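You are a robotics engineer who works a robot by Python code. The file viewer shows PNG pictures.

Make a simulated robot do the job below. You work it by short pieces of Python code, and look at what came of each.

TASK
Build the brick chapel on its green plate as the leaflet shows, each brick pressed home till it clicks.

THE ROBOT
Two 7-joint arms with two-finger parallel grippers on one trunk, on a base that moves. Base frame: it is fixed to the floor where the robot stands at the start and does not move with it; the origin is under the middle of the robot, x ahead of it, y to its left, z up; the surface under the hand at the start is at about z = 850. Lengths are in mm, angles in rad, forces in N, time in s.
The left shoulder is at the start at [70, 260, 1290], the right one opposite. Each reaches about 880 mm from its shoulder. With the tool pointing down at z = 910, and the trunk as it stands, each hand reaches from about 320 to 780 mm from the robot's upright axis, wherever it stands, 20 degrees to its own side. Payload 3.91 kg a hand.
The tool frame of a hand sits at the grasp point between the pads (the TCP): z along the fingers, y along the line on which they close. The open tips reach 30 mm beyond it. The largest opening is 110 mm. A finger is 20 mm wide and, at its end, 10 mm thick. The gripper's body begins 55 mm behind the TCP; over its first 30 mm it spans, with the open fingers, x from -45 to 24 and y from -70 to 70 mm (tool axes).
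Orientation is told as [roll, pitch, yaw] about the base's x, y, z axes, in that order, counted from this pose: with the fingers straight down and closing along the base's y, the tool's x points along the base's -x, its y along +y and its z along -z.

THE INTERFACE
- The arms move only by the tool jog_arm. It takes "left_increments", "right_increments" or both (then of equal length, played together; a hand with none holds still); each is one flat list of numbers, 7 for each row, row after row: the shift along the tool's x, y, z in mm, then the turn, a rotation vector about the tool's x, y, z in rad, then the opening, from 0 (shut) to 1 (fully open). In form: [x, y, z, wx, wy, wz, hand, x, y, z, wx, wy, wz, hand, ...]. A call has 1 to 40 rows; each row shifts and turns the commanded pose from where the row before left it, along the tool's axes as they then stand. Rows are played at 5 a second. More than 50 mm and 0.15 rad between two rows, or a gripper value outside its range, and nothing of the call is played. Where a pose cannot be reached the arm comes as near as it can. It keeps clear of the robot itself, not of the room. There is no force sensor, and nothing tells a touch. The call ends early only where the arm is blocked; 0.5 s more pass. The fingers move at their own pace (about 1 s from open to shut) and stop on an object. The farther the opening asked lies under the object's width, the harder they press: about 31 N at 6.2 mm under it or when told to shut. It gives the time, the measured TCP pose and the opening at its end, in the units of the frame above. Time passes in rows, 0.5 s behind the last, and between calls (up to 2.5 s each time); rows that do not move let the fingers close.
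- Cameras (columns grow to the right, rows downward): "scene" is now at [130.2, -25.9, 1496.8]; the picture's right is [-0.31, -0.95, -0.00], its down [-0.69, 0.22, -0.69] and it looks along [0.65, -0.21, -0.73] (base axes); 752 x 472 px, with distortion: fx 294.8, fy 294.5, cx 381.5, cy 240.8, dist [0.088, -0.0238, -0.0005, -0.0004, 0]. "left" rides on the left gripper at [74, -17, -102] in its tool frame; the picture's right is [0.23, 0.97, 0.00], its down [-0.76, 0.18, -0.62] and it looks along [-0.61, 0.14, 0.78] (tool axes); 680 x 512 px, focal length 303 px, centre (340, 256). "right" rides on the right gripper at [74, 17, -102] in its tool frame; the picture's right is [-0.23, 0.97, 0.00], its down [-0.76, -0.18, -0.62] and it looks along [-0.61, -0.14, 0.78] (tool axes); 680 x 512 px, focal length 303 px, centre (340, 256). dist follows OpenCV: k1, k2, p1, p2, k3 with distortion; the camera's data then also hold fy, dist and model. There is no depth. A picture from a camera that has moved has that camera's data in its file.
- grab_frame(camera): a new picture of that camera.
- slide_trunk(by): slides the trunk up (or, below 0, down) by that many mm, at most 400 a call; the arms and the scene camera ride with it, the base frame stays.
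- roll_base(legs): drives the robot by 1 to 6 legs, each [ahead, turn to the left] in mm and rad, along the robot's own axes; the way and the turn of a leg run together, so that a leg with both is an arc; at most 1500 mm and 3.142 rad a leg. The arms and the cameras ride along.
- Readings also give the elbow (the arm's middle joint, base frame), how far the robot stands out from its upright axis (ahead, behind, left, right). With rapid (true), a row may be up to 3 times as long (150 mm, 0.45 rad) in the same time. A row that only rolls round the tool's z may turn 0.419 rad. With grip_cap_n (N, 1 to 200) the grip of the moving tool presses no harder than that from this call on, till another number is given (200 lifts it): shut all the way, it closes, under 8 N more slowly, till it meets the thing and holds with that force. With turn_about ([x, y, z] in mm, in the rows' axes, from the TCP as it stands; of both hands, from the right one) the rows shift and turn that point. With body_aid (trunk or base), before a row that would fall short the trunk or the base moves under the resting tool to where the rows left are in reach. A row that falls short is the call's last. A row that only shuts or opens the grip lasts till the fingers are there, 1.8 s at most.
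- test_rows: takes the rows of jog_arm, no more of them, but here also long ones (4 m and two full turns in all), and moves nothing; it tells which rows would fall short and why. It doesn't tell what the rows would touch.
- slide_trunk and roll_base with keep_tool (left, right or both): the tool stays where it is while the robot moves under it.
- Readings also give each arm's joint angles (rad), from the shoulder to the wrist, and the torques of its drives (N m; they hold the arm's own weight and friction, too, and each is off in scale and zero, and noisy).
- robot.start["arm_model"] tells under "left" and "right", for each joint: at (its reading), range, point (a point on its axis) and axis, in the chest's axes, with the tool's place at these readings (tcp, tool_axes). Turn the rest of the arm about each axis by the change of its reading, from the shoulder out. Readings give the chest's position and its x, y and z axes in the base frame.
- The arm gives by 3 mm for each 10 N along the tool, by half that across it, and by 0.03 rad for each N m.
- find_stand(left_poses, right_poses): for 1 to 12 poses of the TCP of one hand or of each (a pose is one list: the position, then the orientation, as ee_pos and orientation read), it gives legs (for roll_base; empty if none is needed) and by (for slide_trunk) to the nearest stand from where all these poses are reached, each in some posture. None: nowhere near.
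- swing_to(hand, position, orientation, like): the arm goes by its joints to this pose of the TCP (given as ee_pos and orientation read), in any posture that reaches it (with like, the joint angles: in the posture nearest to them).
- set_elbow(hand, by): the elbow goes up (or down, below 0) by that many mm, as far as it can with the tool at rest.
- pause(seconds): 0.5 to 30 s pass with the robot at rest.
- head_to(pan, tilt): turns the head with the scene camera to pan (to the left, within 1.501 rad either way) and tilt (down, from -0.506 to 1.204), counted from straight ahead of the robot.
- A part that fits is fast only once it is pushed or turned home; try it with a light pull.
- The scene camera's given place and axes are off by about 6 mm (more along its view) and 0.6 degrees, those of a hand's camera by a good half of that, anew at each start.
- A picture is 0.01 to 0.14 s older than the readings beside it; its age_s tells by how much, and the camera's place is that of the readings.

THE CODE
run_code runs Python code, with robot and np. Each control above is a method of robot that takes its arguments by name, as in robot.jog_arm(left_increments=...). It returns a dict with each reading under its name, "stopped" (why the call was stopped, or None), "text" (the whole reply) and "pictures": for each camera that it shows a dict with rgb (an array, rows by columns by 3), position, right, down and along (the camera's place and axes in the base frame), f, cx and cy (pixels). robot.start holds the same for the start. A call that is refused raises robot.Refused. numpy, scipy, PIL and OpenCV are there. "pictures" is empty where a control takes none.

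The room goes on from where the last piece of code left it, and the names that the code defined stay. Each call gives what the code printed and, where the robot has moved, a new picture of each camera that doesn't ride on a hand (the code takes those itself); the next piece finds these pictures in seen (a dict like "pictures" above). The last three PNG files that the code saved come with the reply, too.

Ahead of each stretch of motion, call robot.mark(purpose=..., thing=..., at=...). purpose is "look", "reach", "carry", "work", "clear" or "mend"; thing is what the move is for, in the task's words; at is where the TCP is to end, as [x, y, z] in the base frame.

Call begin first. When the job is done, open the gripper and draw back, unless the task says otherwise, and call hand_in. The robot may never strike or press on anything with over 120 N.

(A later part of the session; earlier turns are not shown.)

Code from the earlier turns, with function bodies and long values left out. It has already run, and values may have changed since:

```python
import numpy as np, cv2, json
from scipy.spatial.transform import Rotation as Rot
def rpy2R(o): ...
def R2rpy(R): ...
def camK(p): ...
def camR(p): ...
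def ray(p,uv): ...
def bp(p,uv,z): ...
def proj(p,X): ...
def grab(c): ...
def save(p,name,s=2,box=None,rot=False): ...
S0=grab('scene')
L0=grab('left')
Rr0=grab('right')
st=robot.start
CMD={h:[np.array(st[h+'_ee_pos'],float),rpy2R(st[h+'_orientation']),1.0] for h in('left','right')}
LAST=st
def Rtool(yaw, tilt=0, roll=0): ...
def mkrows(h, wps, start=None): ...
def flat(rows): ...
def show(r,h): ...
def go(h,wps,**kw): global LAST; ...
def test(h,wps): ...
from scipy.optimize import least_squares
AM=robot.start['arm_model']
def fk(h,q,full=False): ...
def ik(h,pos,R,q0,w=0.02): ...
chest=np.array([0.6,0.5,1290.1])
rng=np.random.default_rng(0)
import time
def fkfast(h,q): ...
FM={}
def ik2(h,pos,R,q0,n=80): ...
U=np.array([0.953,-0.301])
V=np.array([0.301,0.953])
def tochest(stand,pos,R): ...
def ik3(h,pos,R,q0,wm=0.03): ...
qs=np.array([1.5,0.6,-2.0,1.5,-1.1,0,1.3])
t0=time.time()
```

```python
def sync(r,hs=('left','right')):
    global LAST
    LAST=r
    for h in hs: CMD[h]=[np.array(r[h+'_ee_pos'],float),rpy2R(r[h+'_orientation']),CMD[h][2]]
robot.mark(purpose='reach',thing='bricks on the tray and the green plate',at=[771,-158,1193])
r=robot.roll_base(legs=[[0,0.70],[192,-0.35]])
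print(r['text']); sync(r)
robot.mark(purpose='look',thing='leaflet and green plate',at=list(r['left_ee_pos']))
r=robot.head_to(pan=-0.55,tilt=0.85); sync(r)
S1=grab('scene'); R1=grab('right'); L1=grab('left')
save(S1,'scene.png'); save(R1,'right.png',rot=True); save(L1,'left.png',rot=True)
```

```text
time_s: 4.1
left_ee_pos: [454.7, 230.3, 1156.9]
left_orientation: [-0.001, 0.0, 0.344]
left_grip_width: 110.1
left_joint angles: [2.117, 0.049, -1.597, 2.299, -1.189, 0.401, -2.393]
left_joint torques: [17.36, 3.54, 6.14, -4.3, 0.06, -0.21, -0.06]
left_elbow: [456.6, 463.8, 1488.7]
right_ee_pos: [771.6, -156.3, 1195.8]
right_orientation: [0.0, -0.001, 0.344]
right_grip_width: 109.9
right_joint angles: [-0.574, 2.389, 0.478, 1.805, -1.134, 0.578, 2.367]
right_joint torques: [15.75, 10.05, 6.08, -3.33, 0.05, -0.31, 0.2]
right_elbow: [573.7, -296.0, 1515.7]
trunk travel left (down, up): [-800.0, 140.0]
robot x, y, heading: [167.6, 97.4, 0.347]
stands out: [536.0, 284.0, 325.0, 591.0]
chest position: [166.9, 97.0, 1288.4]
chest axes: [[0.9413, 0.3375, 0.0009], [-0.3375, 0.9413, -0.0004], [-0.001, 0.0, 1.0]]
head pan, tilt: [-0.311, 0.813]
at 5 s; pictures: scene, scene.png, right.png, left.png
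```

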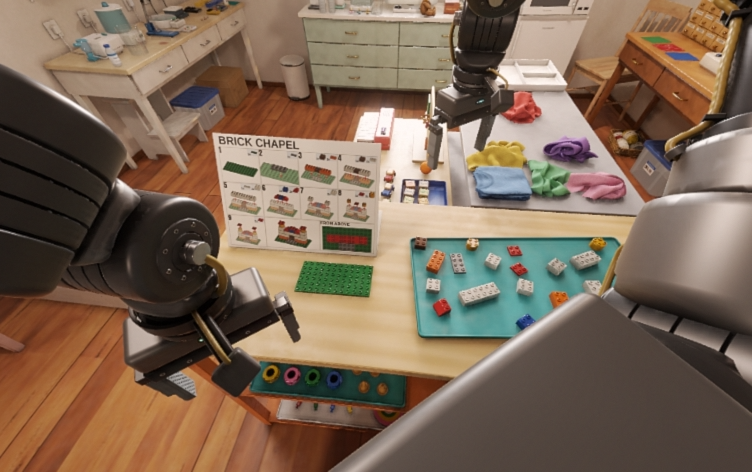

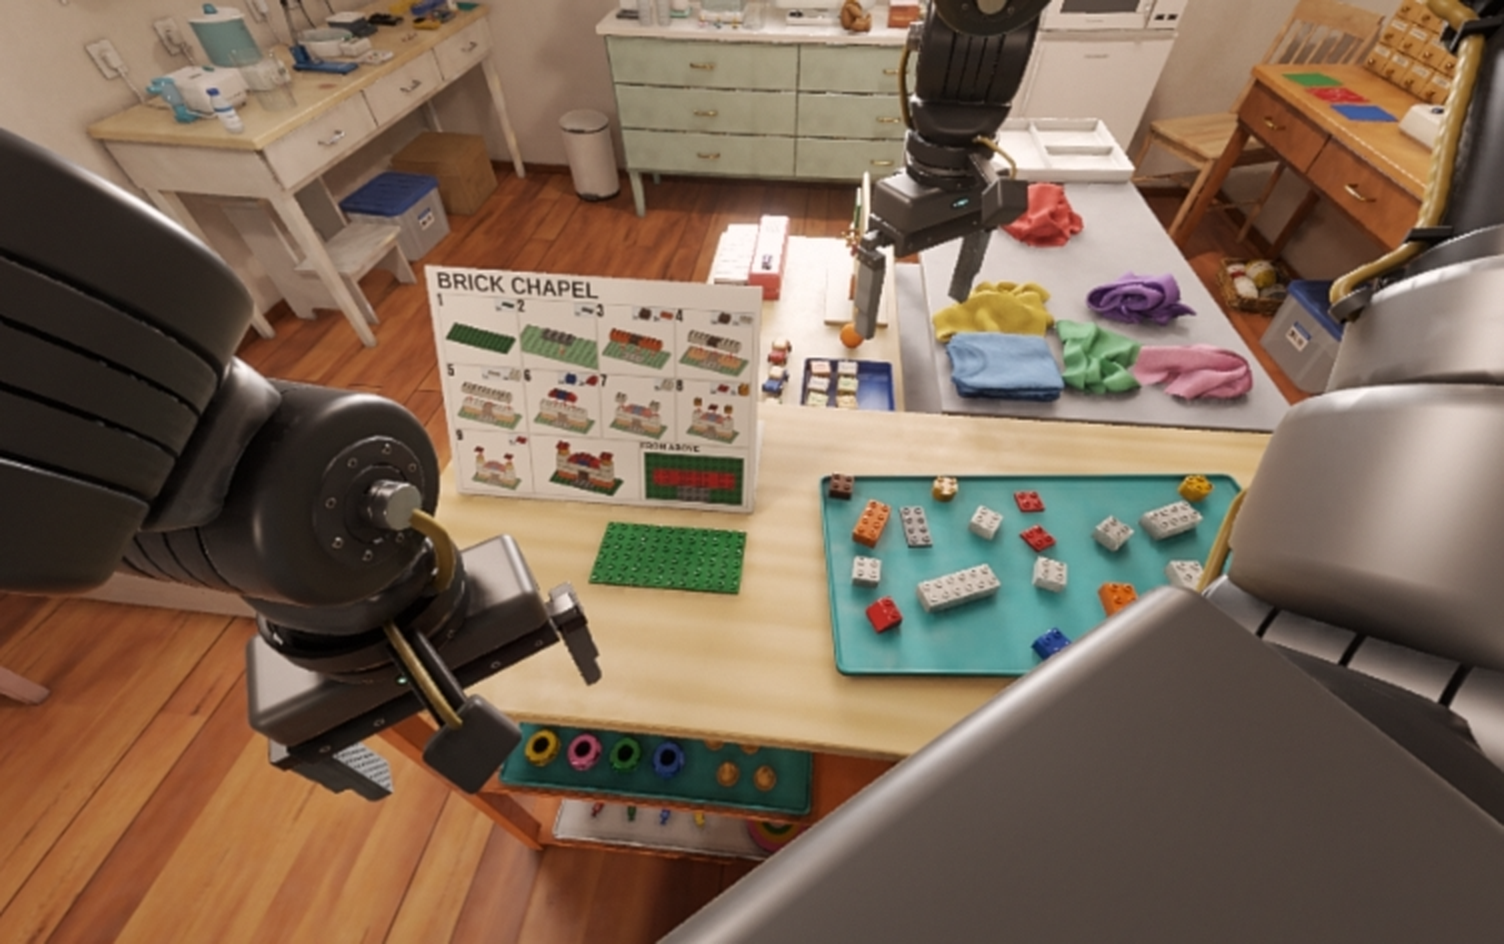

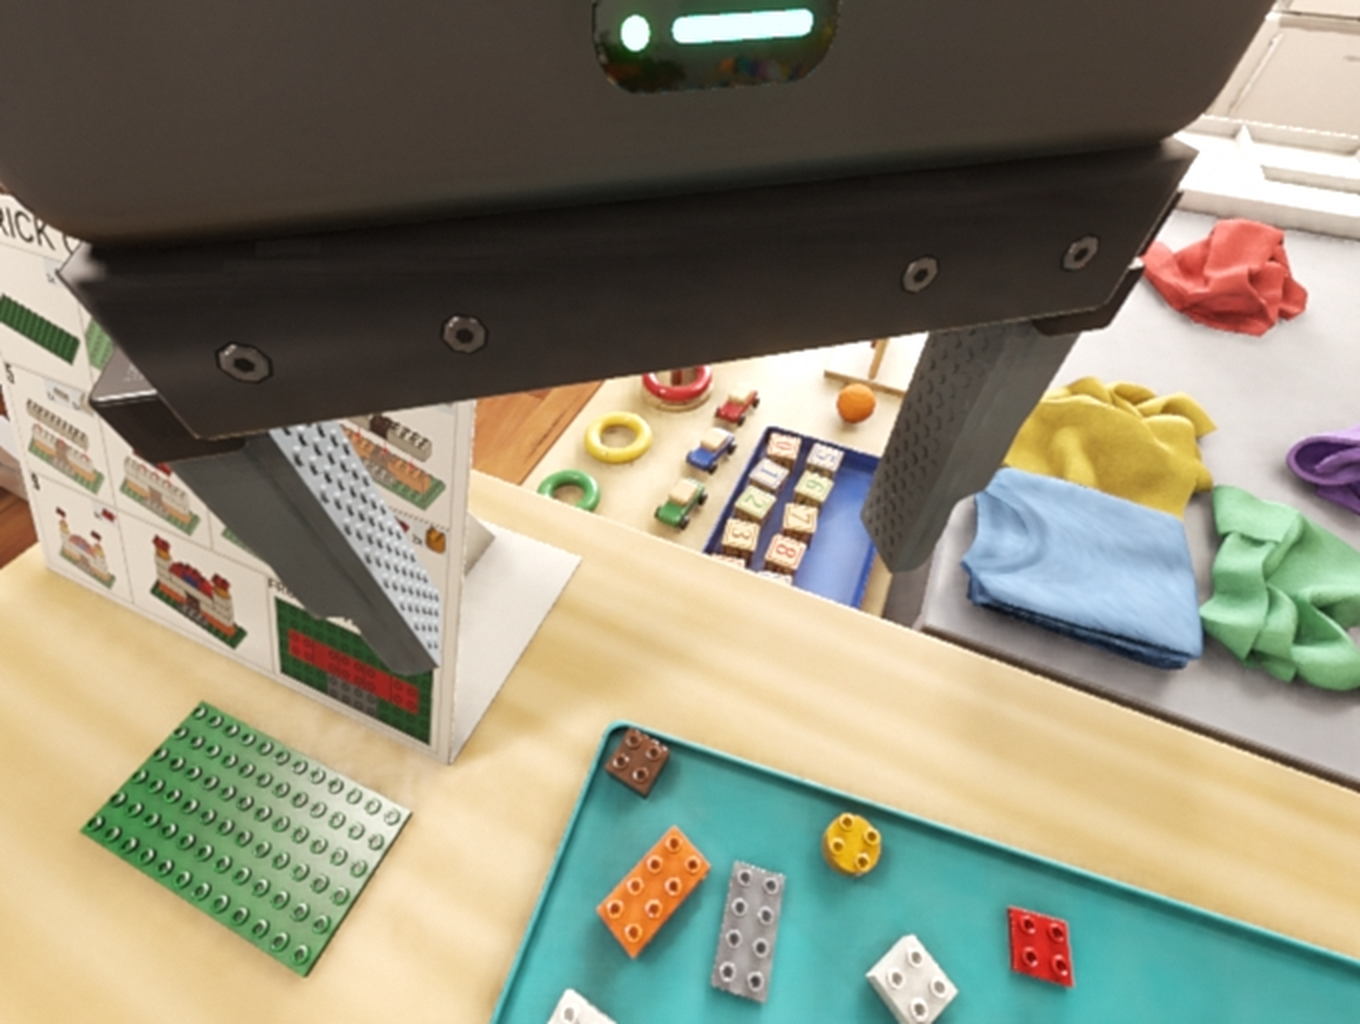

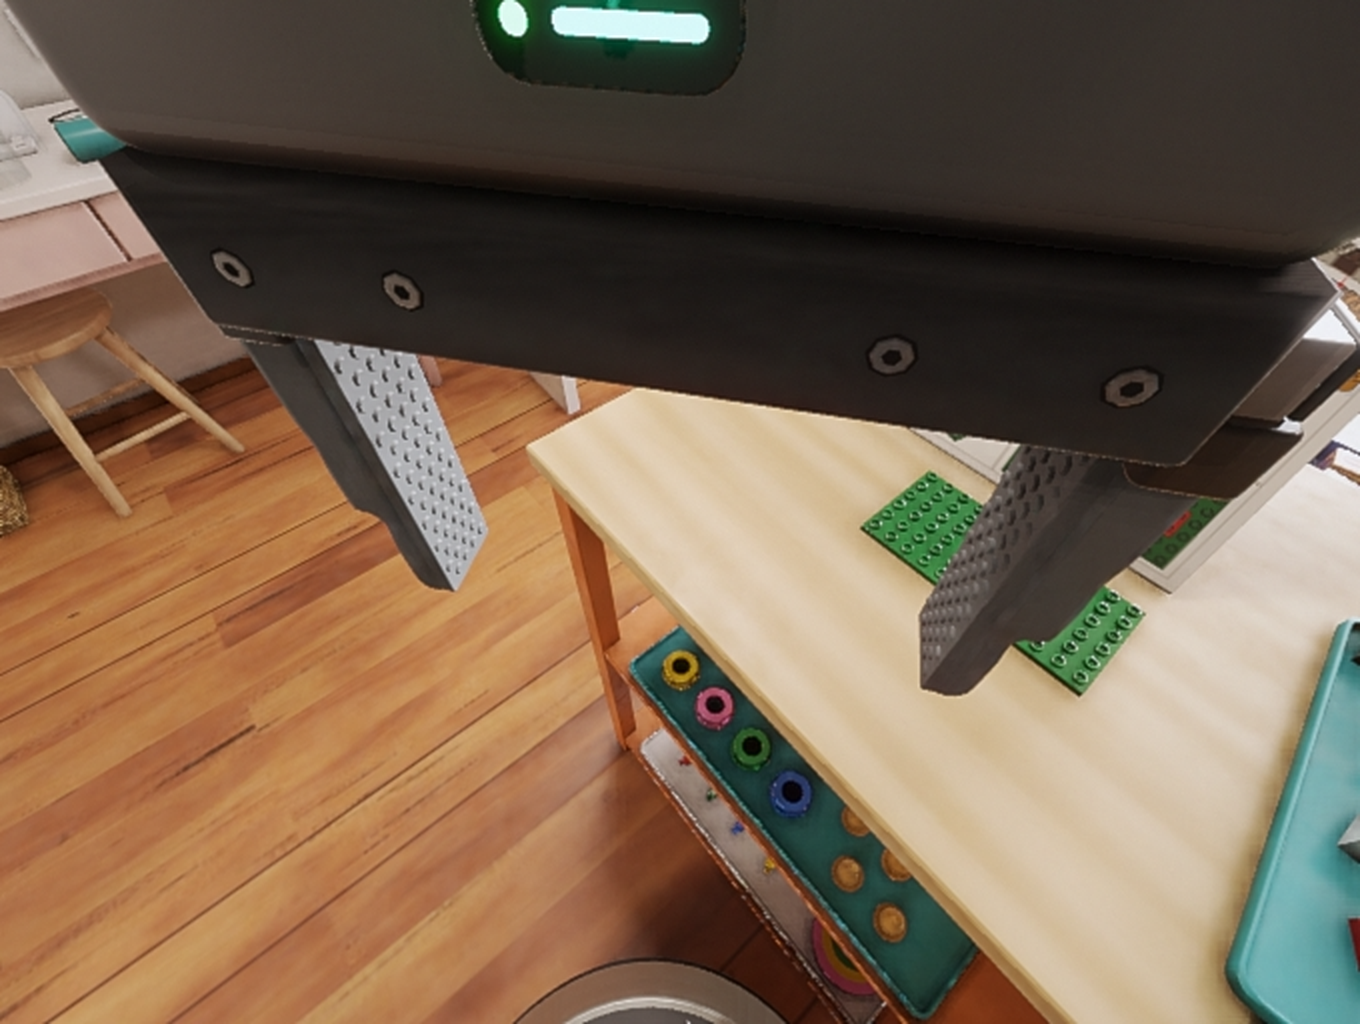

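```python
def avg(c,n=6):
    ps=[grab(c) for _ in range(n)]
    p=dict(ps[0]); p['rgbf']=np.mean([q['rgb'].astype(np.float32) for q in ps],0); p['rgb']=p['rgbf'].round().astype(np.uint8)
    return p
S1=avg('scene'); R1=avg('right')
save(S1,'a.png',8,(205,125,390,265))
def tri(obs):
    A=np.zeros((3,3));b=np.zeros(3)
    for p,uv in obs:
        v=ray(p,[uv])[0]; M=np.eye(3)-np.outer(v,v); A+=M; b+=M@p['position']
    return np.linalg.solve(A,b)
print('bottom',bp(S1,[[229.5,246.5],[376.5,256.5]],850))
print(bp(R1,[[680-24,512-285],[680-225,512-381]],850))
print('plate S',bp(S1,np.array([[608,521],[747,531],[740,595],[590,582]])/2,852))
print('plate R',bp(R1,np.array([680,512])-np.array([[202,701],[412,811],[305,975],[81,830]])/2,852))
print('TL ray',[S1['position']+ray(S1,[[213,133]])[0]*(z-S1['position'][2])/ray(S1,[[213,133]])[0][2] for z in(1100,1130)])
print('TR',tri([(S1,(381,143.5)),(S0,(294.7,132.8))]))
print(robot.grab_frame(camera='scene')['text'])
```

```text
bottom [[915.26 403.66 850.  ]
 [795.91   7.86 850.  ]]
[[921.84 416.31 850.  ]
 [805.37  10.51 850.  ]]
plate S [[820.99 203.87 852.  ]
 [765.66  21.98 852.  ]
 [671.02  48.54 852.  ]
 [728.21 228.5  852.  ]]
plate R [[826.4  210.15 852.  ]
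 [771.28  24.08 852.  ]
 [679.74  52.1  852.  ]
 [735.39 237.07 852.  ]]
TL ray [array([1071.09,  366.26, 1100.  ]), array([1012.03,  345.76, 1130.  ])]
TR [ 953.78  -37.91 1097.66]
taken
at 5 s; pictures: a.png
```

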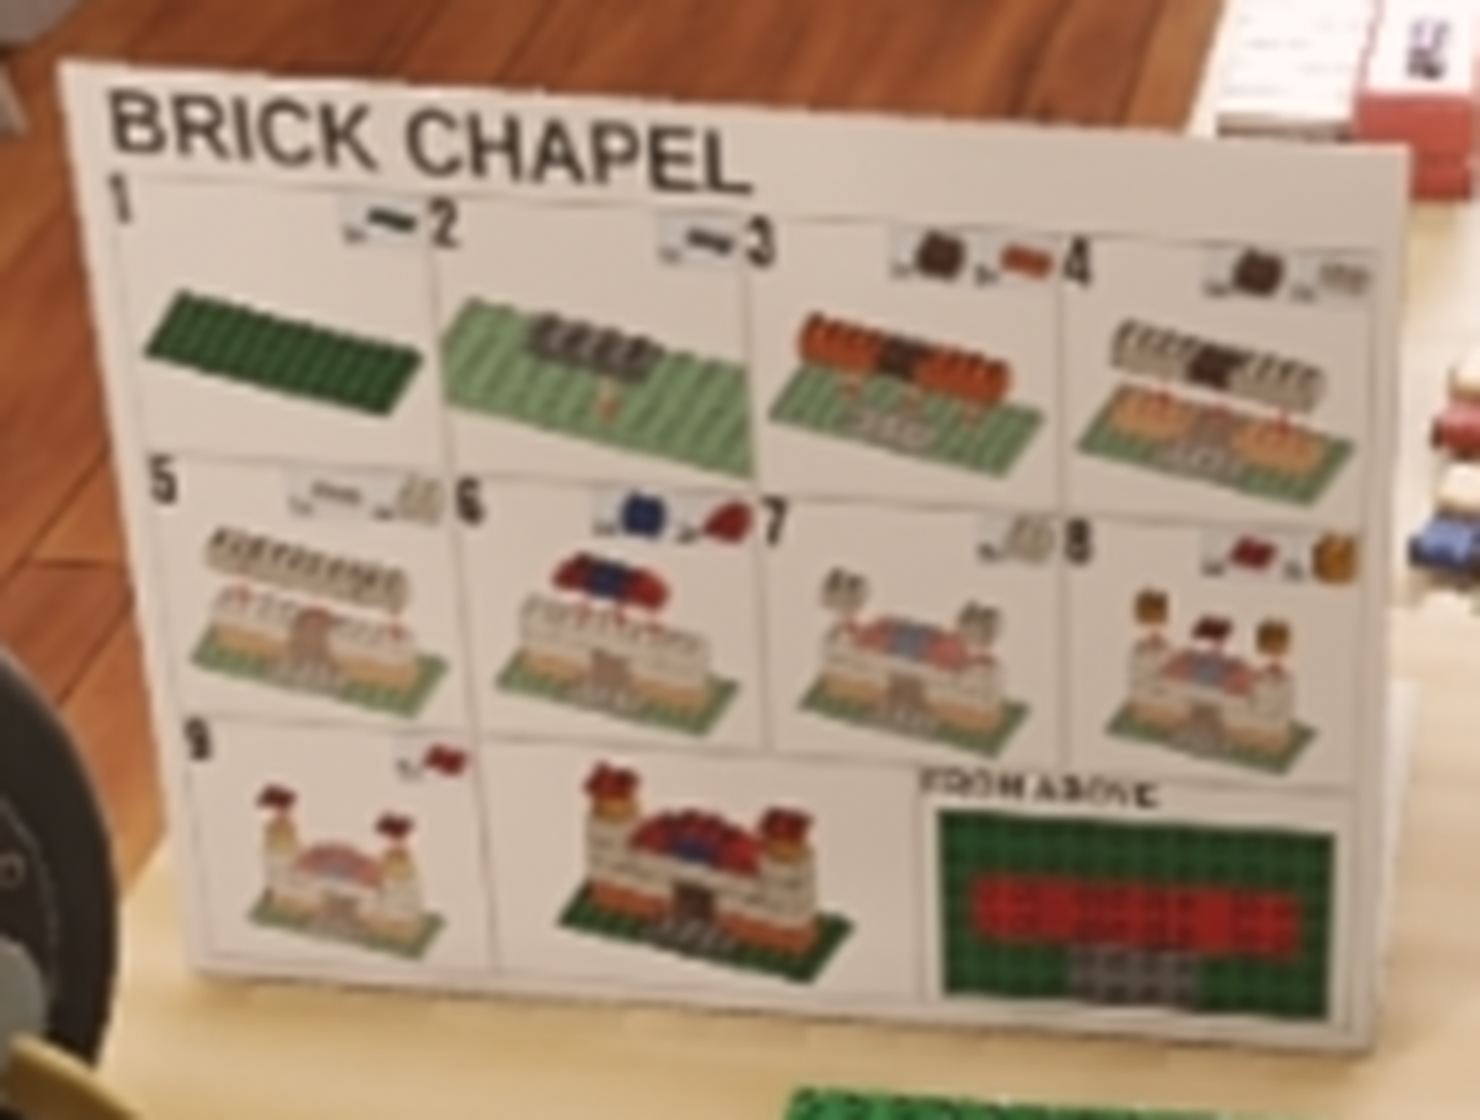

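```python
STAND=(166.9,97.0,0.3443,1288.4)
PC=np.array([751.,129.,852.]); pyaw=-0.29
U3=np.array([np.cos(pyaw),np.sin(pyaw),0]); V3=np.array([-np.sin(pyaw),np.cos(pyaw),0]); Z3=np.array([0,0,1.])
def Robs(az,up):
    z=np.array([np.cos(az)*np.cos(up),np.sin(az)*np.cos(up),np.sin(up)]); y=np.array([np.sin(az),-np.cos(az),0]); return np.stack([np.cross(y,z),y,z],1)
print(Robs(0,0))
for az in(-0.29,-0.45,-0.6):
  for z in (935,1020):
    R=Robs(az,0.06); pos=PC-165*np.array([np.cos(az),np.sin(az),0]); pos[2]=z; res=[]
    for k in range(12):
        rg=FM['left']['rg']; q0=np.array([0.75,0.72,-1.3,1.55,0.89,0,-2.2]) if k==0 else rng.uniform(rg[:,0],rg[:,1])
        q,e,m,P=ik3('left',*tochest(STAND,pos,R),q0)
        if e<2 and not any(np.abs(q-r).max()<0.1 for r in res): res.append(q); print(az,pos,k,q,round(m,2),Rot.from_euler('z',STAND[2]).apply(P[3])+[STAND[0],STAND[1],STAND[3]])
```

```text
[[-0.  0.  1.]
 [ 0. -1.  0.]
 [ 1.  0.  0.]]
-0.29 [592.89 176.18 935.  ] 0 [ 0.38  0.24 -1.59  1.78  0.93 -0.22 -2.89] 0.11 [253.82 469.87 939.96]
-0.29 [592.89 176.18 935.  ] 3 [-0.23 -0.1  -0.56  1.83 -0.11 -0.08  2.95] 0.05 [107.4  295.96 917.02]
-0.29 [ 592.89  176.18 1020.  ] 0 [ 0.7   0.2  -1.92  2.02  1.31 -0.51 -3.  ] 0.0 [349.01 487.24 992.34]
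-0.29 [ 592.89  176.18 1020.  ] 3 [-0.11 -0.01 -0.77  2.07  0.13 -0.35  3.  ] 0.0 [134.97 333.1  910.22]
-0.45 [602.43 200.77 935.  ] 0 [ 0.51  0.37 -1.64  1.8   0.78 -0.18 -2.68] 0.32 [273.8  527.17 969.92]
-0.45 [602.43 200.77 935.  ] 4 [-0.2  -0.2  -0.2   1.81 -0.64 -0.14  3.  ] 0.0 [132.27 274.39 920.04]
-0.45 [ 602.43  200.77 1020.  ] 0 [ 0.57  0.39 -1.56  2.05  0.73 -0.4  -2.79] 0.22 [288.21 540.9  983.65]
-0.45 [ 602.43  200.77 1020.  ] 3 [ 0.46  0.38 -1.41  2.06  0.6  -0.38 -2.82] 0.18 [262.51 528.54 966.26]
-0.6 [614.82 222.17 935.  ] 0 [ 0.61  0.46 -1.64  1.77  0.6  -0.06 -2.51] 0.5 [286.47 564.68 997.76]
-0.6 [614.82 222.17 935.  ] 1 [-0.06 -0.37  0.22  1.7  -1.18 -0.25  3.  ] 0.0 [197.95 247.6  931.47]
-0.6 [ 614.82  222.17 1020.  ] 0 [ 0.67  0.51 -1.54  2.01  0.51 -0.28 -2.53] 0.47 [ 296.13  585.77 1018.59]
-0.6 [ 614.82  222.17 1020.  ] 7 [ 0.51  0.48 -1.3   2.02  0.31 -0.26 -2.59] 0.41 [262.6  566.74 988.66]
at 5 s; pictures: none, as the robot has not moved
```

```python
az=-0.52
RL=Robs(az,0.06); posL=PC-165*np.array([np.cos(az),np.sin(az),0]); posL[2]=1010
q,e,m,P=ik3('left',*tochest(STAND,posL,RL),np.array([0.6,0.45,-1.55,2.0,0.6,-0.3,-2.6]))
print(q,e,m,R2rpy(RL),np.abs(rpy2R(R2rpy(RL))-RL).max())
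robot.mark(purpose='look',thing='leaflet',at=posL.tolist())
r=robot.swing_to(hand='left',position=posL.tolist(),orientation=R2rpy(RL).tolist(),like=q.tolist())
print(r['text']); CMD['left']=[posL.copy(),RL,1.0]; show(r,'left')
L2=avg('left'); save(L2,'left.png')
```

```text
[ 0.62  0.45 -1.58  2.01  0.64 -0.33 -2.66] 0.04719379336436219 0.34657359344672223 [-3.14  1.51 -0.52] 3.3306690738754696e-16
Traceback (most recent call last):
  File "code12", line 7, in <module>
    r=robot.swing_to(hand='left',position=posL.tolist(),orientation=R2rpy(RL).tolist(),like=q.tolist())
Refused: it found no way there; nothing moved
at 5 s; pictures: scene
```

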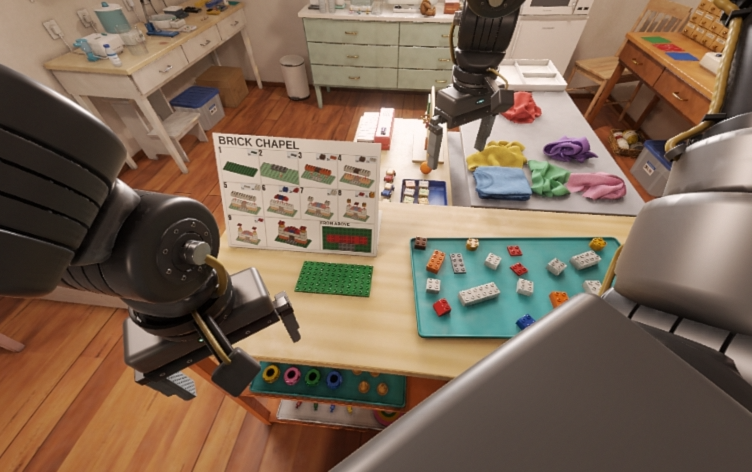

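```python
def fkw(h,q):
    p,R,J,P=fkfast(h,q); Rz=Rot.from_euler('z',STAND[2]).as_matrix(); o=np.array([STAND[0],STAND[1],STAND[3]])
    return Rz@p+o,Rz@R,P@Rz.T+o
q0=np.array(LAST['left_joint angles'])
for s in np.linspace(0,1,9):
    p,R,P=fkw('left',q0+(q-q0)*s); print(round(s,2),p,'z',R[:,2],'x',R[:,0],'elb',P[3],'wr',P[5])
wps=[(posL,RL,1,45)]
r=test('left',wps)
```

```text
0.0 [ 454.28  229.2  1155.98] z [-0.  0. -1.] x [-0.94 -0.34  0.  ] elb [ 454.48  463.53 1484.93] wr [ 454.38  229.21 1345.98]
0.12 [ 441.54  165.5  1134.09] z [-0.15 -0.33 -0.93] x [-0.93 -0.28  0.24] elb [ 477.3   491.91 1421.1 ] wr [ 469.03  228.68 1311.16]
0.25 [ 438.3   110.18 1135.44] z [-0.23 -0.63 -0.74] x [-0.87 -0.21  0.44] elb [ 487.54  515.76 1352.42] wr [ 481.12  229.67 1276.82]
0.38 [ 451.82   71.82 1149.77] z [-0.21 -0.85 -0.48] x [-0.79 -0.15  0.6 ] elb [ 484.58  534.81 1281.81] wr [ 491.11  233.69 1241.18]
0.5 [ 483.13   56.21 1163.28] z [-0.08 -0.98 -0.2 ] x [-0.68 -0.1   0.72] elb [ 468.38  548.99 1212.27] wr [ 498.11  241.59 1202.12]
0.62 [ 526.56   65.42 1162.4 ] z [ 0.14 -0.99  0.02] x [-0.56 -0.06  0.83] elb [ 439.54  558.47 1146.74] wr [ 499.94  253.49 1157.99]
0.75 [ 570.94   97.78 1137.48] z [ 0.41 -0.9   0.15] x [-0.41 -0.03  0.91] elb [ 399.25  563.63 1087.92] wr [ 493.53  268.82 1108.31]
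0.88 [ 602.42  148.52 1085.32] z [ 0.67 -0.73  0.16] x [-0.24 -0.01  0.97] elb [ 349.21  565.03 1038.18] wr [ 475.55  286.49 1054.24]
1.0 [ 607.83  210.99 1009.99] z [ 0.87 -0.5   0.06] x [-0.05  0.03  1.  ] elb [291.56 563.38 999.4 ] wr [443.21 305.19 998.64]
every row is in reach
at 5 s; pictures: scene
```

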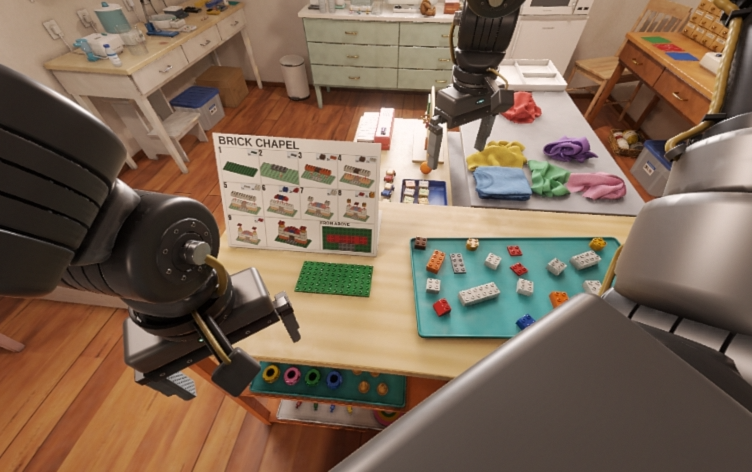

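```python
robot.mark(purpose='look',thing='leaflet',at=posL.tolist())
r=go('left',wps); print(r['left_joint angles'],r['left_elbow'])
L2=avg('left'); save(L2,'left.png')
```

```text
left t 9.5 pos [608.5, 212.2, 1008.2] ori [-3.096, 1.513, -0.478] w 110.1 stopped None | meas-cmd [ 0.69  1.21 -1.8 ] [0.0034, 0.0007, -0.0035]
[0.473, 0.443, -1.365, 2.019, 0.463, -0.298, -2.704] [257.4, 550.3, 976.9]
at 10 s; pictures: scene, left.png
```

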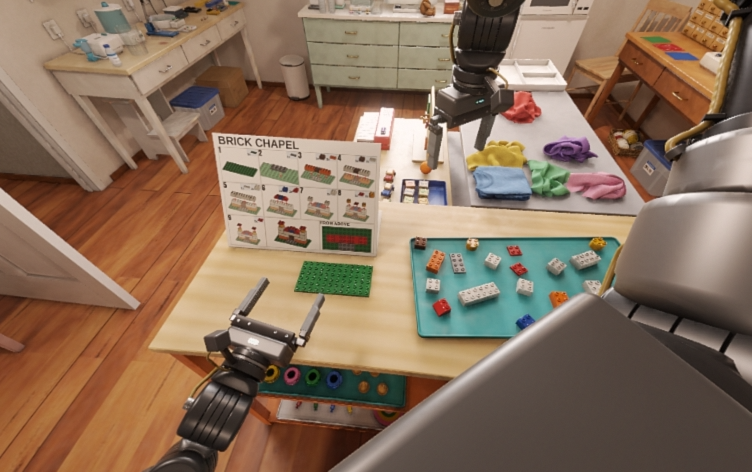

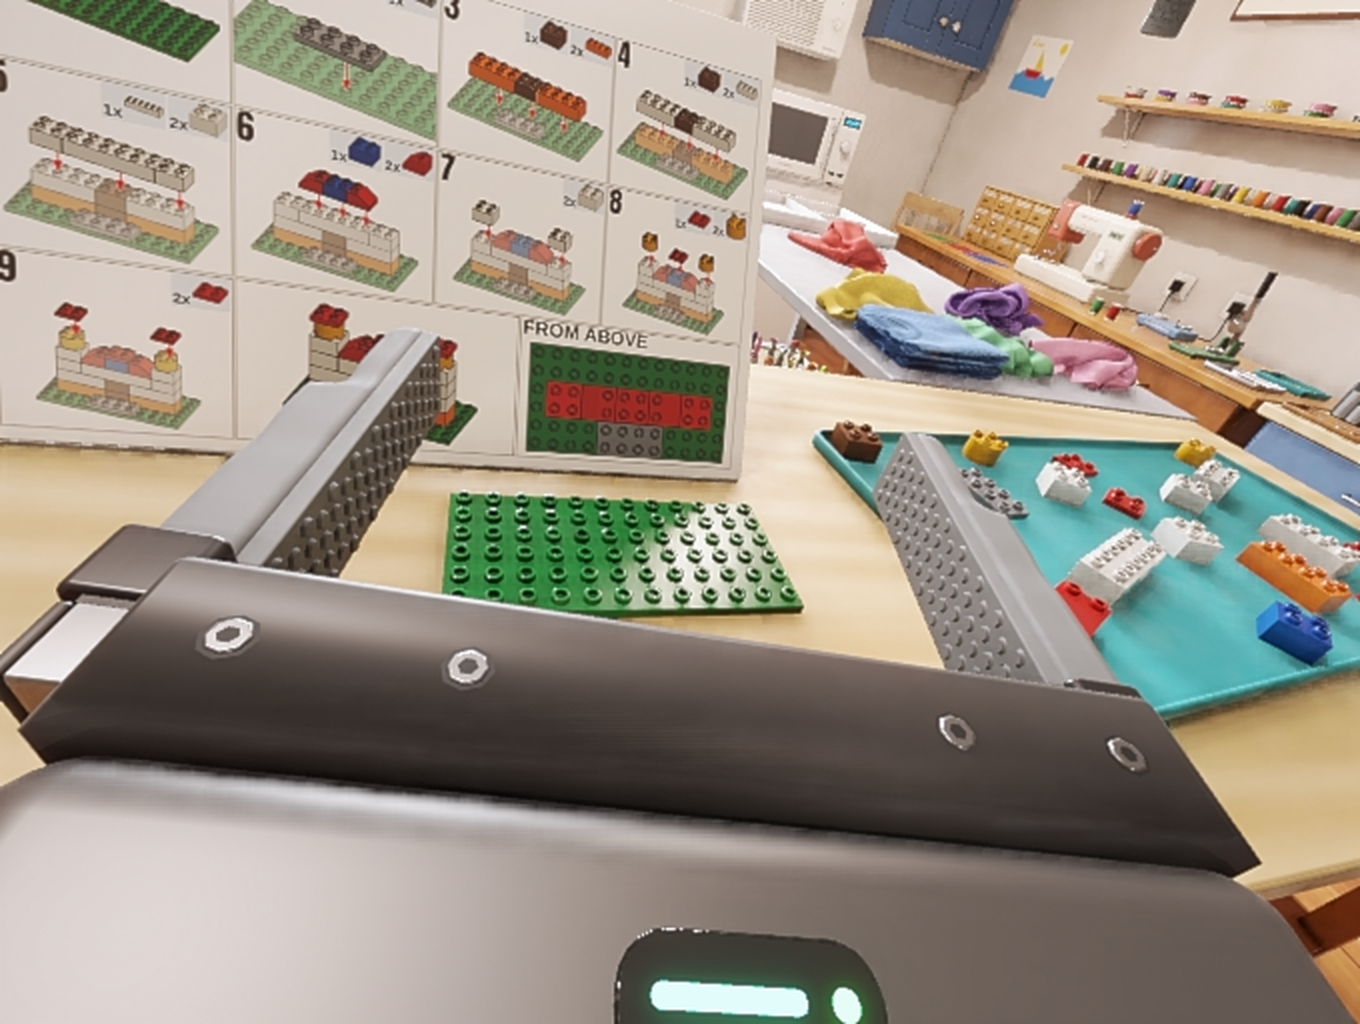

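```python
save(L2,'a.png',6,(0,0,225,225)); save(L2,'b.png',7,(210,0,390,175)); save(L2,'c.png',8,(215,150,410,315))
```

```text
at 10 s; pictures: a.png, b.png, c.png
```

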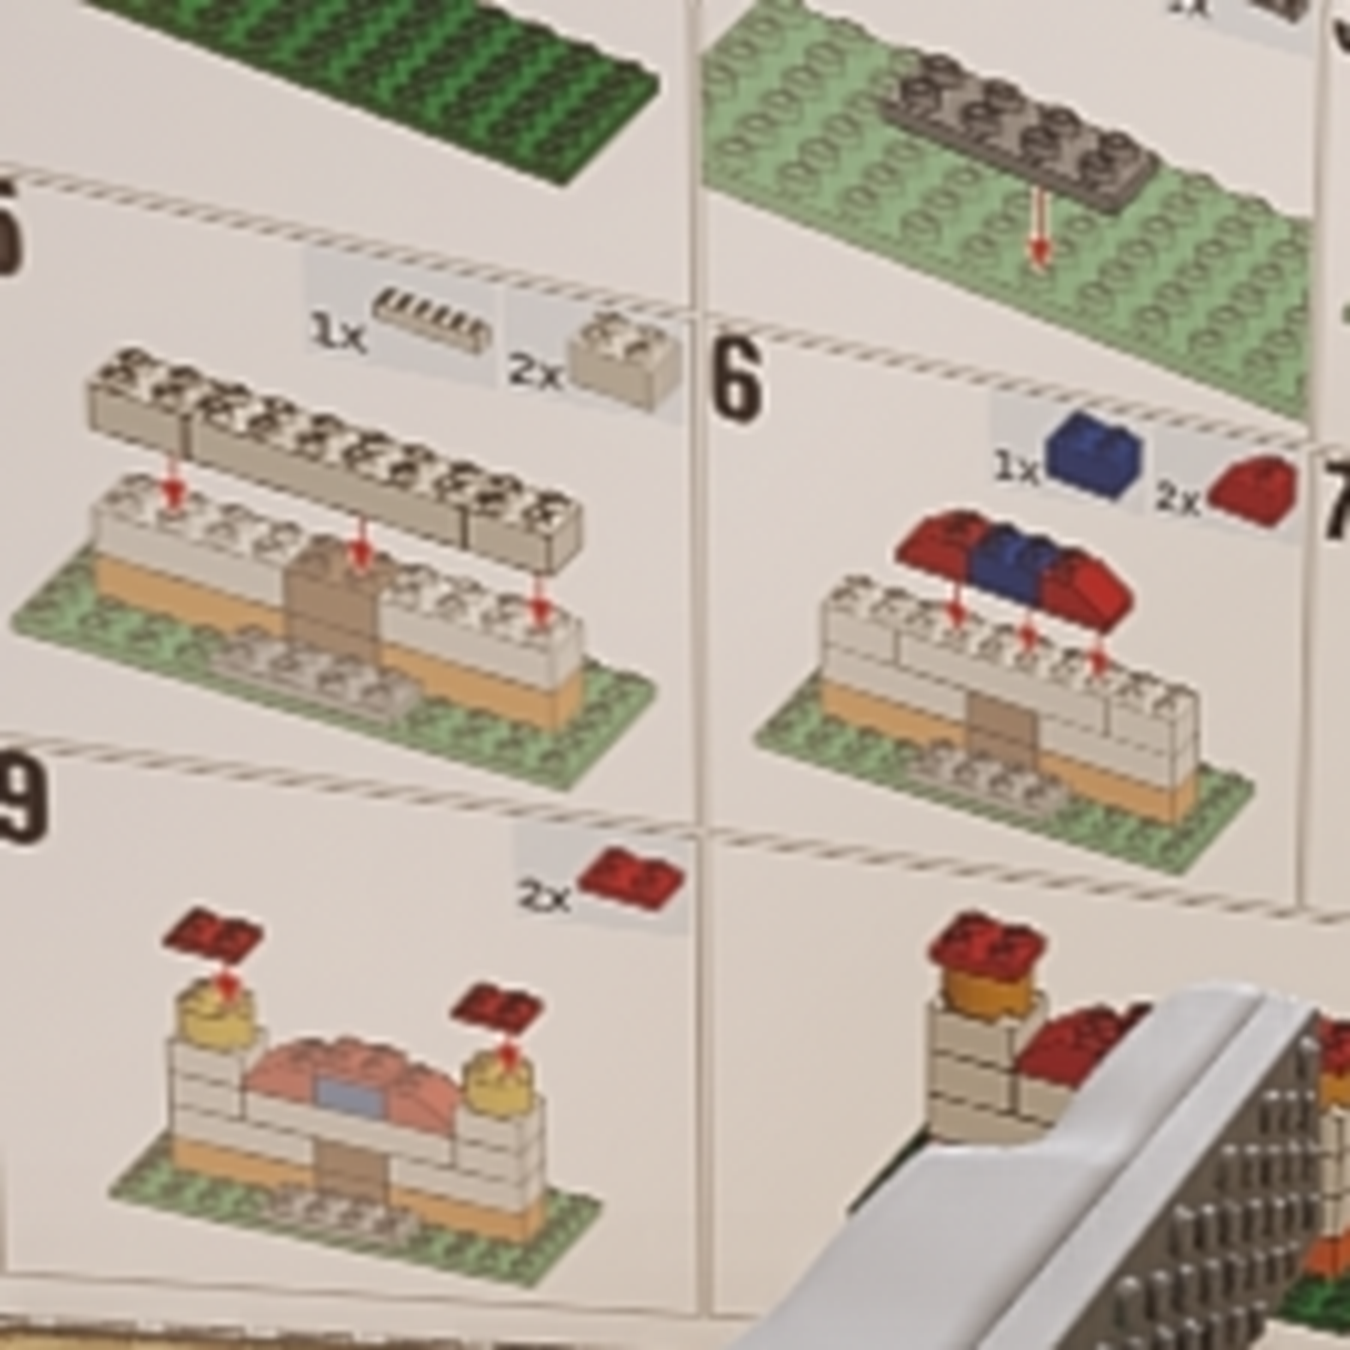

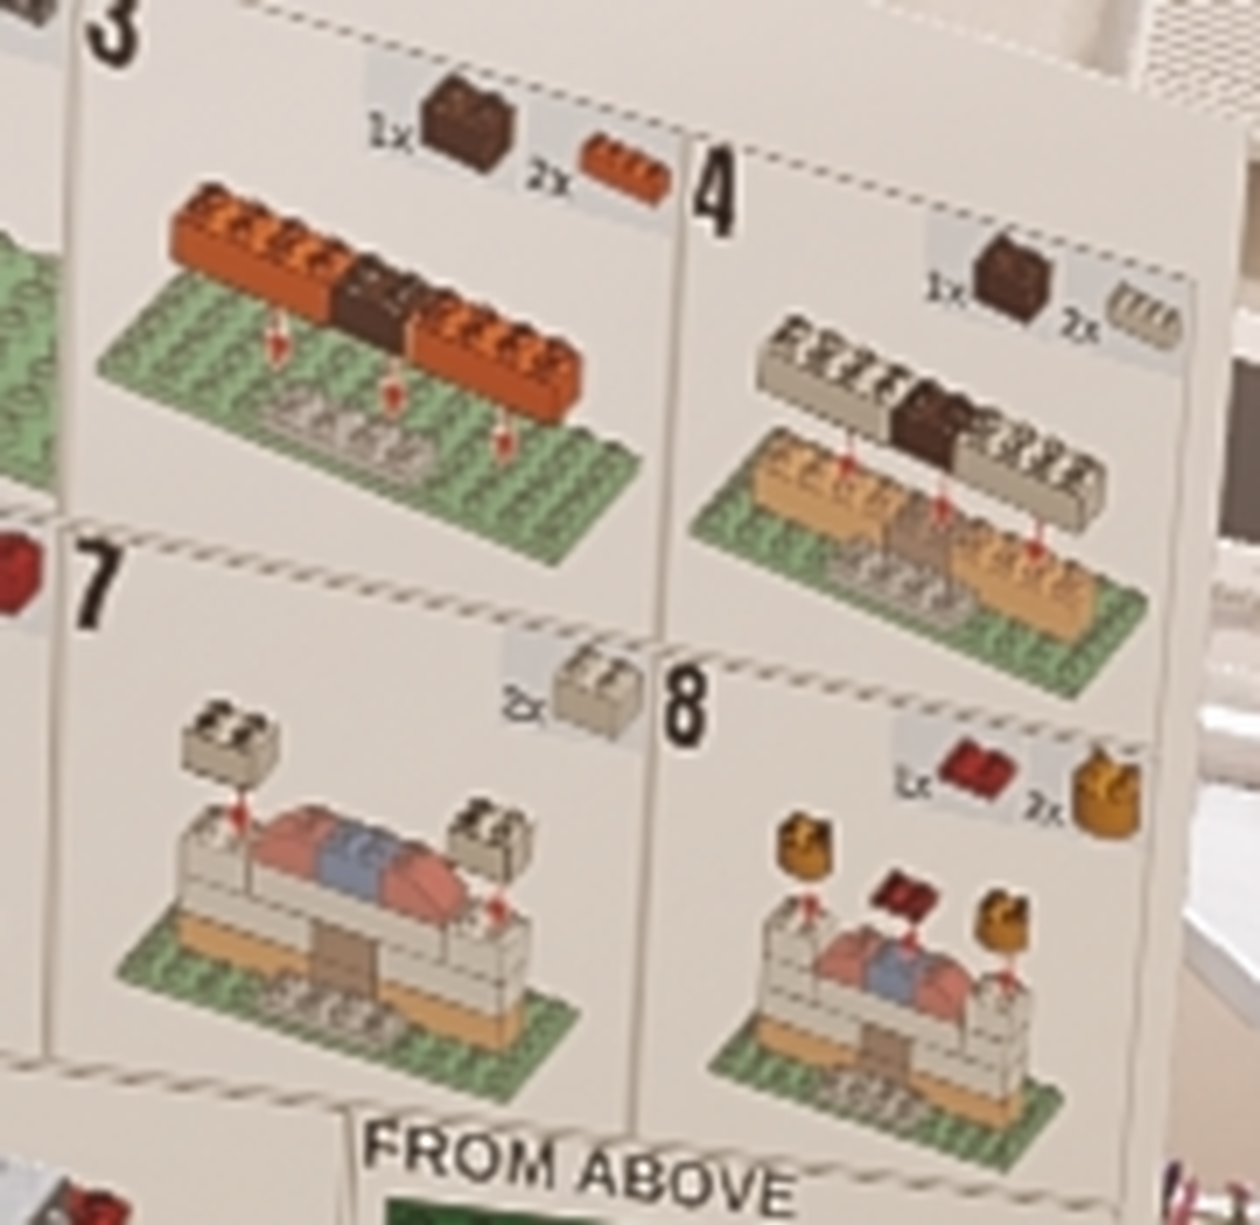

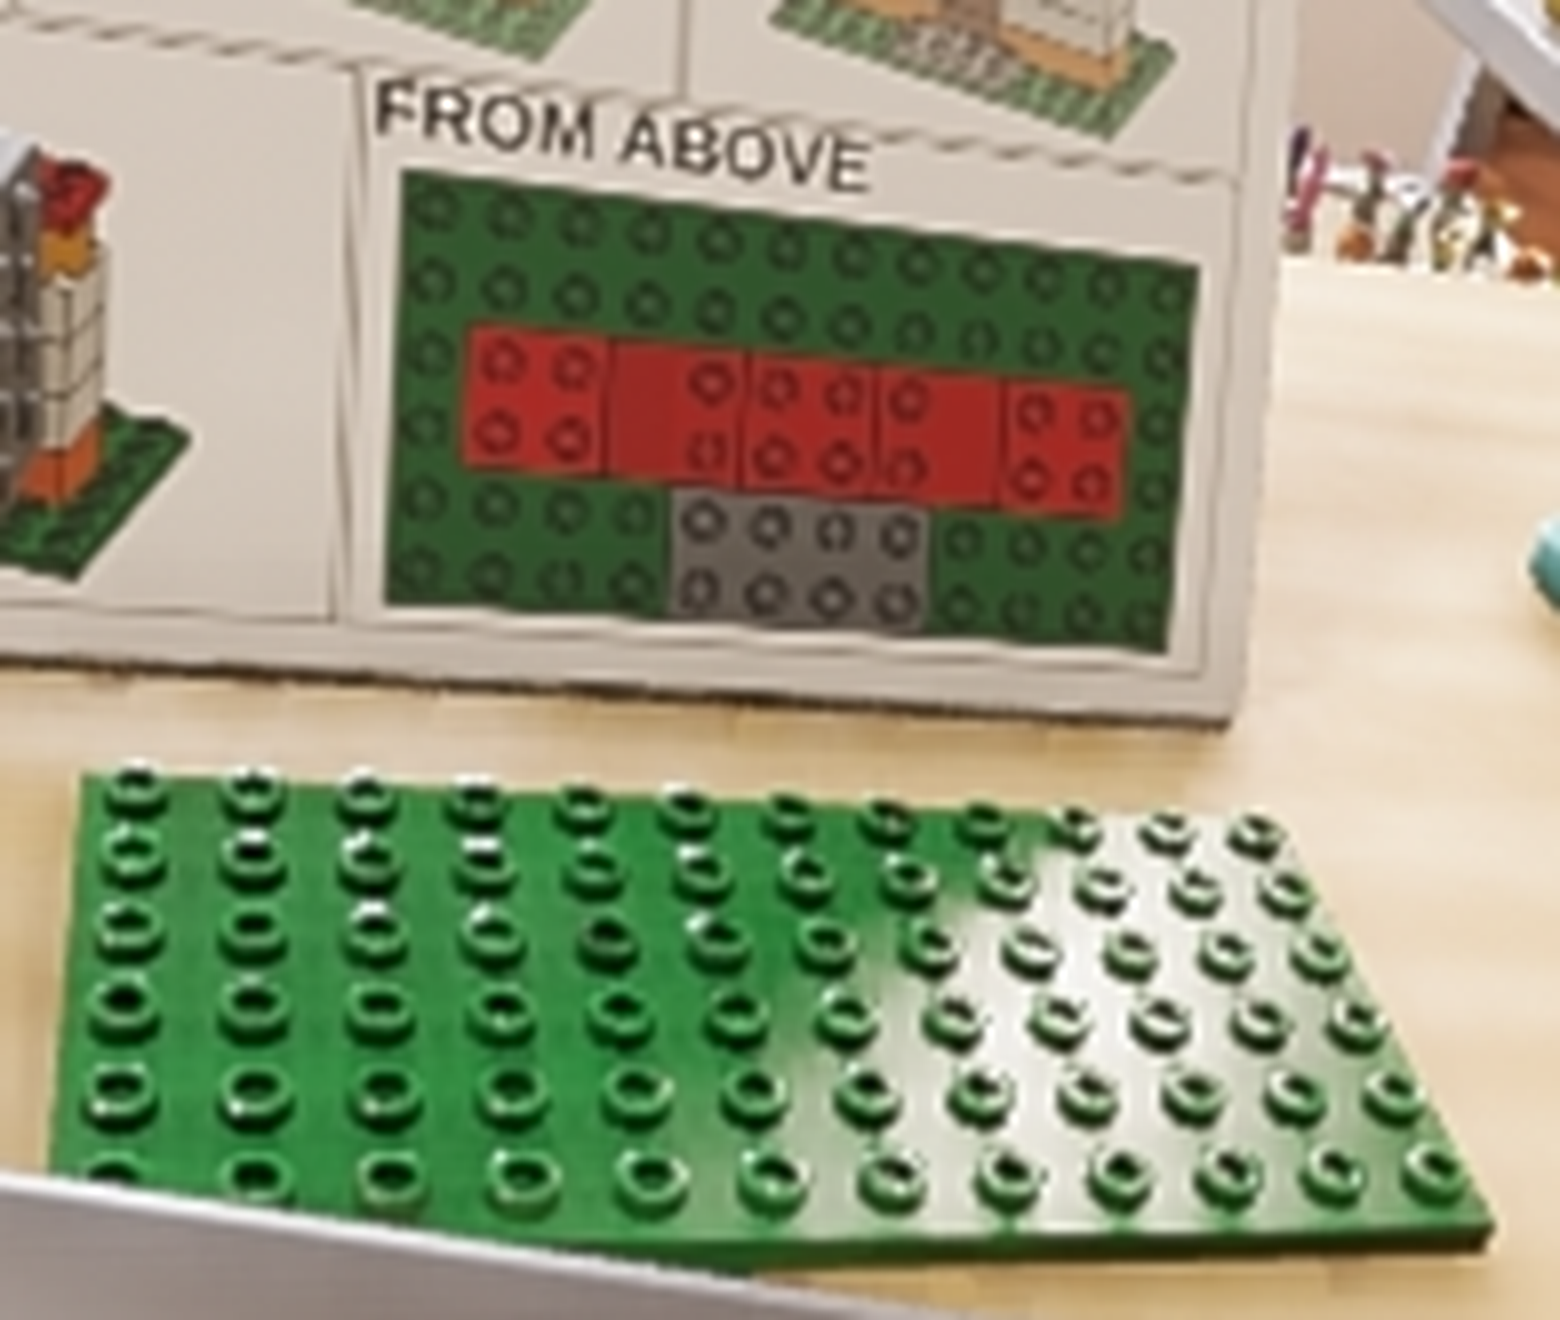

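```python
from scipy.ndimage import map_coordinates, gaussian_filter
G=dict(pitch=16.,gap=0.1,sr=4.7,sh=3.6,hb=19.2,hp=6.4,lip=3.5)
def T4(pos,R): T=np.eye(4); T[:3,:3]=R; T[:3,3]=pos; return T
def Txy(x,y,z,yaw): return T4([x,y,z],Rot.from_euler('z',yaw).as_matrix())
def xyzyaw(T): return np.r_[T[:3,3],np.arctan2(T[1,0],T[0,0])]
def app(T,P): return np.asarray(P)@T[:3,:3].T+T[:3,3]
class Part:
    def __init__(s,name,nx,ny,h,kind='box',T=None): s.name,s.nx,s.ny,s._h,s.kind,s.T=name,nx,ny,h,kind,T
    @property
    def h(s): return G[s._h]
    def half(s): return s.nx*G['pitch']/2-G['gap'],s.ny*G['pitch']/2-G['gap']
    def studs(s):
        c=[((i-(s.nx-1)/2)*G['pitch'],(j-(s.ny-1)/2)*G['pitch']) for i in range(s.nx) for j in range(s.ny)]
        if s.kind=='slope': c=[x for x in c if x[0]<0]   # slope falls toward +x
        return np.array(c)
    def planes(s,e=0.15):
        a,b=s.half(); h=s.h
        if s.kind=='round':
            t=np.arange(24)*np.pi/12; N=np.c_[np.cos(t),np.sin(t),0*t]; d=np.full(24,a*0.99)
            N=np.vstack([N,[0,0,1],[0,0,-1]]); d=np.r_[d,h,0]
        else:
            N=np.array([[1,0,0],[-1,0,0],[0,1,0],[0,-1,0],[0,0,1],[0,0,-1.]]); d=np.array([a,a,b,b,h,0])
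            if s.kind=='slope':
                n=np.array([h-G['lip'],0,a]); n/=np.linalg.norm(n); N=np.vstack([N,n]); d=np.r_[d,n@[0,0,h]]
        return N,d-e
    def edges(s,camloc,ds=1.5,studs=True):
        a,b=s.half(); h=s.h; P=[];Tn=[];L=[]
        def seg(p,q,l):
            p=np.array(p,float);q=np.array(q,float); ln=np.linalg.norm(q-p); n=max(1,int((ln-2)/ds)); t=(1+(np.arange(n)+.5)/n*(ln-2))/ln
            P.append(p+t[:,None]*(q-p)); Tn.append(np.tile((q-p)/ln,(n,1))); L.extend([l]*n)
        def circ(c,r,z,l):
            n=max(12,int(2*np.pi*r/ds)); t=np.arange(n)*2*np.pi/n
            P.append(np.c_[c[0]+r*np.cos(t),c[1]+r*np.sin(t),np.full(n,z)]); Tn.append(np.c_[-np.sin(t),np.cos(t),0*t]); L.extend([l]*n)
        def sil(c,r,z0,z1,l):
            v=camloc[:2]-np.array(c); D=np.linalg.norm(v)
            if D<=r*1.05: return
            a0=np.arctan2(v[1],v[0]); da=np.arccos(r/D)
            for t in(a0-da,a0+da):
                x,y=c[0]+r*np.cos(t),c[1]+r*np.sin(t); seg((x,y,z0),(x,y,z1),l)
        if s.kind=='round':
            circ((0,0),a,h,0); circ((0,0),a,0,1); sil((0,0),a,0,h,2)
        else:
            xt=0 if s.kind=='slope' else a
            top=[(-a,-b,h),(xt,-b,h),(xt,b,h),(-a,b,h)]; bot=[(-a,-b,0),(a,-b,0),(a,b,0),(-a,b,0)]
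            for i in range(4): seg(top[i],top[(i+1)%4],0); seg(bot[i],bot[(i+1)%4],1)
            for y in(-b,b):
                seg((-a,y,0),(-a,y,h),2)
                if s.kind=='slope': seg((0,y,h),(a,y,G['lip']),0); seg((a,y,0),(a,y,G['lip']),2)
                else: seg((a,y,0),(a,y,h),2)
            if s.kind=='slope': seg((a,-b,G['lip']),(a,b,G['lip']),0)
        if studs:
            for c in s.studs(): circ(c,G['sr'],h+G['sh'],3); circ(c,G['sr'],h,4)
        return np.vstack(P),np.vstack(Tn),np.array(L)
def hit_poly(o,P,N,d):
    D=P-o; den=D@N.T; num=d-N@o
    with np.errstate(divide='ignore',invalid='ignore'): t=num/den
    t0=np.where(den<0,t,-np.inf).max(1); t1=np.where(den>0,t,np.inf).min(1)
    return (np.maximum(t0,0)<np.minimum(t1,1))
def hit_cyls(o,P,C,r,z0,z1):
    D=P-o
    with np.errstate(divide='ignore',invalid='ignore'):
        ta=(z0-o[2])/D[:,2]; tb=(z1-o[2])/D[:,2]
    lo=np.clip(np.minimum(ta,tb),0,1); hi=np.clip(np.maximum(ta,tb),0,1); ok=hi>lo
    a=(D[:,:2]**2).sum(1)+1e-9; oc=C-o[:2]
    t=np.clip((D[:,:2]@oc.T)/a[:,None],lo[:,None],hi[:,None])
    dx=t*D[:,0:1]-oc[:,0]; dy=t*D[:,1:2]-oc[:,1]
    return ok&((dx*dx+dy*dy)<r*r).any(1)
def boxpl(lo,hi): return np.array([[1,0,0],[-1,0,0],[0,1,0],[0,-1,0],[0,0,1],[0,0,-1.]]),np.array([hi[0],-lo[0],hi[1],-lo[1],hi[2],-lo[2]])
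def hand_prims(w,m=1.0):
    out=[]
    for sg in(1,-1):
        for (z0,z1,th,hx) in[(8,30+m,10,10),(-55,8,16,11)]:
            ys=sorted([sg*(w/2-m*0.5),sg*(w/2+th+m)]); out.append(boxpl([-hx-m,ys[0],z0],[hx+m,ys[1],z1]))
    out.append(boxpl([-45,-85,-100],[26,85,-51]))
    return out
def visible(o,P,parts,hands):
    v=np.ones(len(P),bool)
    for q in parts:
        Ti=np.linalg.inv(q.T); ol=app(Ti,o); Pl=app(Ti,P)
        v&=~hit_poly(ol,Pl,*q.planes()); v&=~hit_cyls(ol,Pl,q.studs(),G['sr']-0.12,q.h,q.h+G['sh']-0.1)
    for T,w in hands:
        Ti=np.linalg.inv(T); ol=app(Ti,o); Pl=app(Ti,P)
        for N,d in hand_prims(w): v&=~hit_poly(ol,Pl,N,d)
    return v
CAM0={}
for h,p in(('left',L0),('right',Rr0)):
    Tt=T4(st[h+'_ee_pos'],rpy2R(st[h+'_orientation'])); print(h,np.linalg.inv(Tt)@T4(p['position'],camR(p)))
r=robot.grab_frame(camera='right'); print(r.keys())
p=r['pictures']['right']; rr=LAST
print(np.linalg.inv(T4(rr['right_ee_pos'],rpy2R(rr['right_orientation'])))@T4(p['position'],camR(p)), p['position'], rr['right_ee_pos'])
print(np.linalg.inv(T4(rr['left_ee_pos'],rpy2R(rr['left_orientation'])))@T4(L2['position'],camR(L2)))
print(R1['position'],R1['along'].tolist(),p['along'].tolist())
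```

```text
left [[   0.23   -0.76   -0.61   72.1 ]
 [   0.97    0.18    0.14  -17.3 ]
 [   0.     -0.62    0.78 -101.3 ]
 [   0.      0.      0.      1.  ]]
right [[  -0.23   -0.76   -0.61   75.48]
 [   0.97   -0.18   -0.14   18.78]
 [  -0.     -0.62    0.78 -103.76]
 [   0.      0.      0.      1.  ]]
dict_keys(['stopped', 'text', 'taken', 'pictures'])
[[  -0.23   -0.76   -0.61   74.36]
 [   0.97   -0.18   -0.14   18.39]
 [   0.     -0.62    0.78 -102.47]
 [   0.      0.      0.      1.  ]] [ 695.7 -166.2 1296.5] [772.0, -158.4, 1194.1]
[[   0.23   -0.76   -0.61   72.89]
 [   0.97    0.18    0.14  -17.14]
 [   0.     -0.63    0.78 -102.4 ]
 [   0.      0.      0.      1.  ]]
[ 695.5 -165.9 1296.7] [0.6193, 0.07, -0.7821] [0.6192, 0.0701, -0.7821]
at 10 s; pictures: none, as the robot has not moved
```

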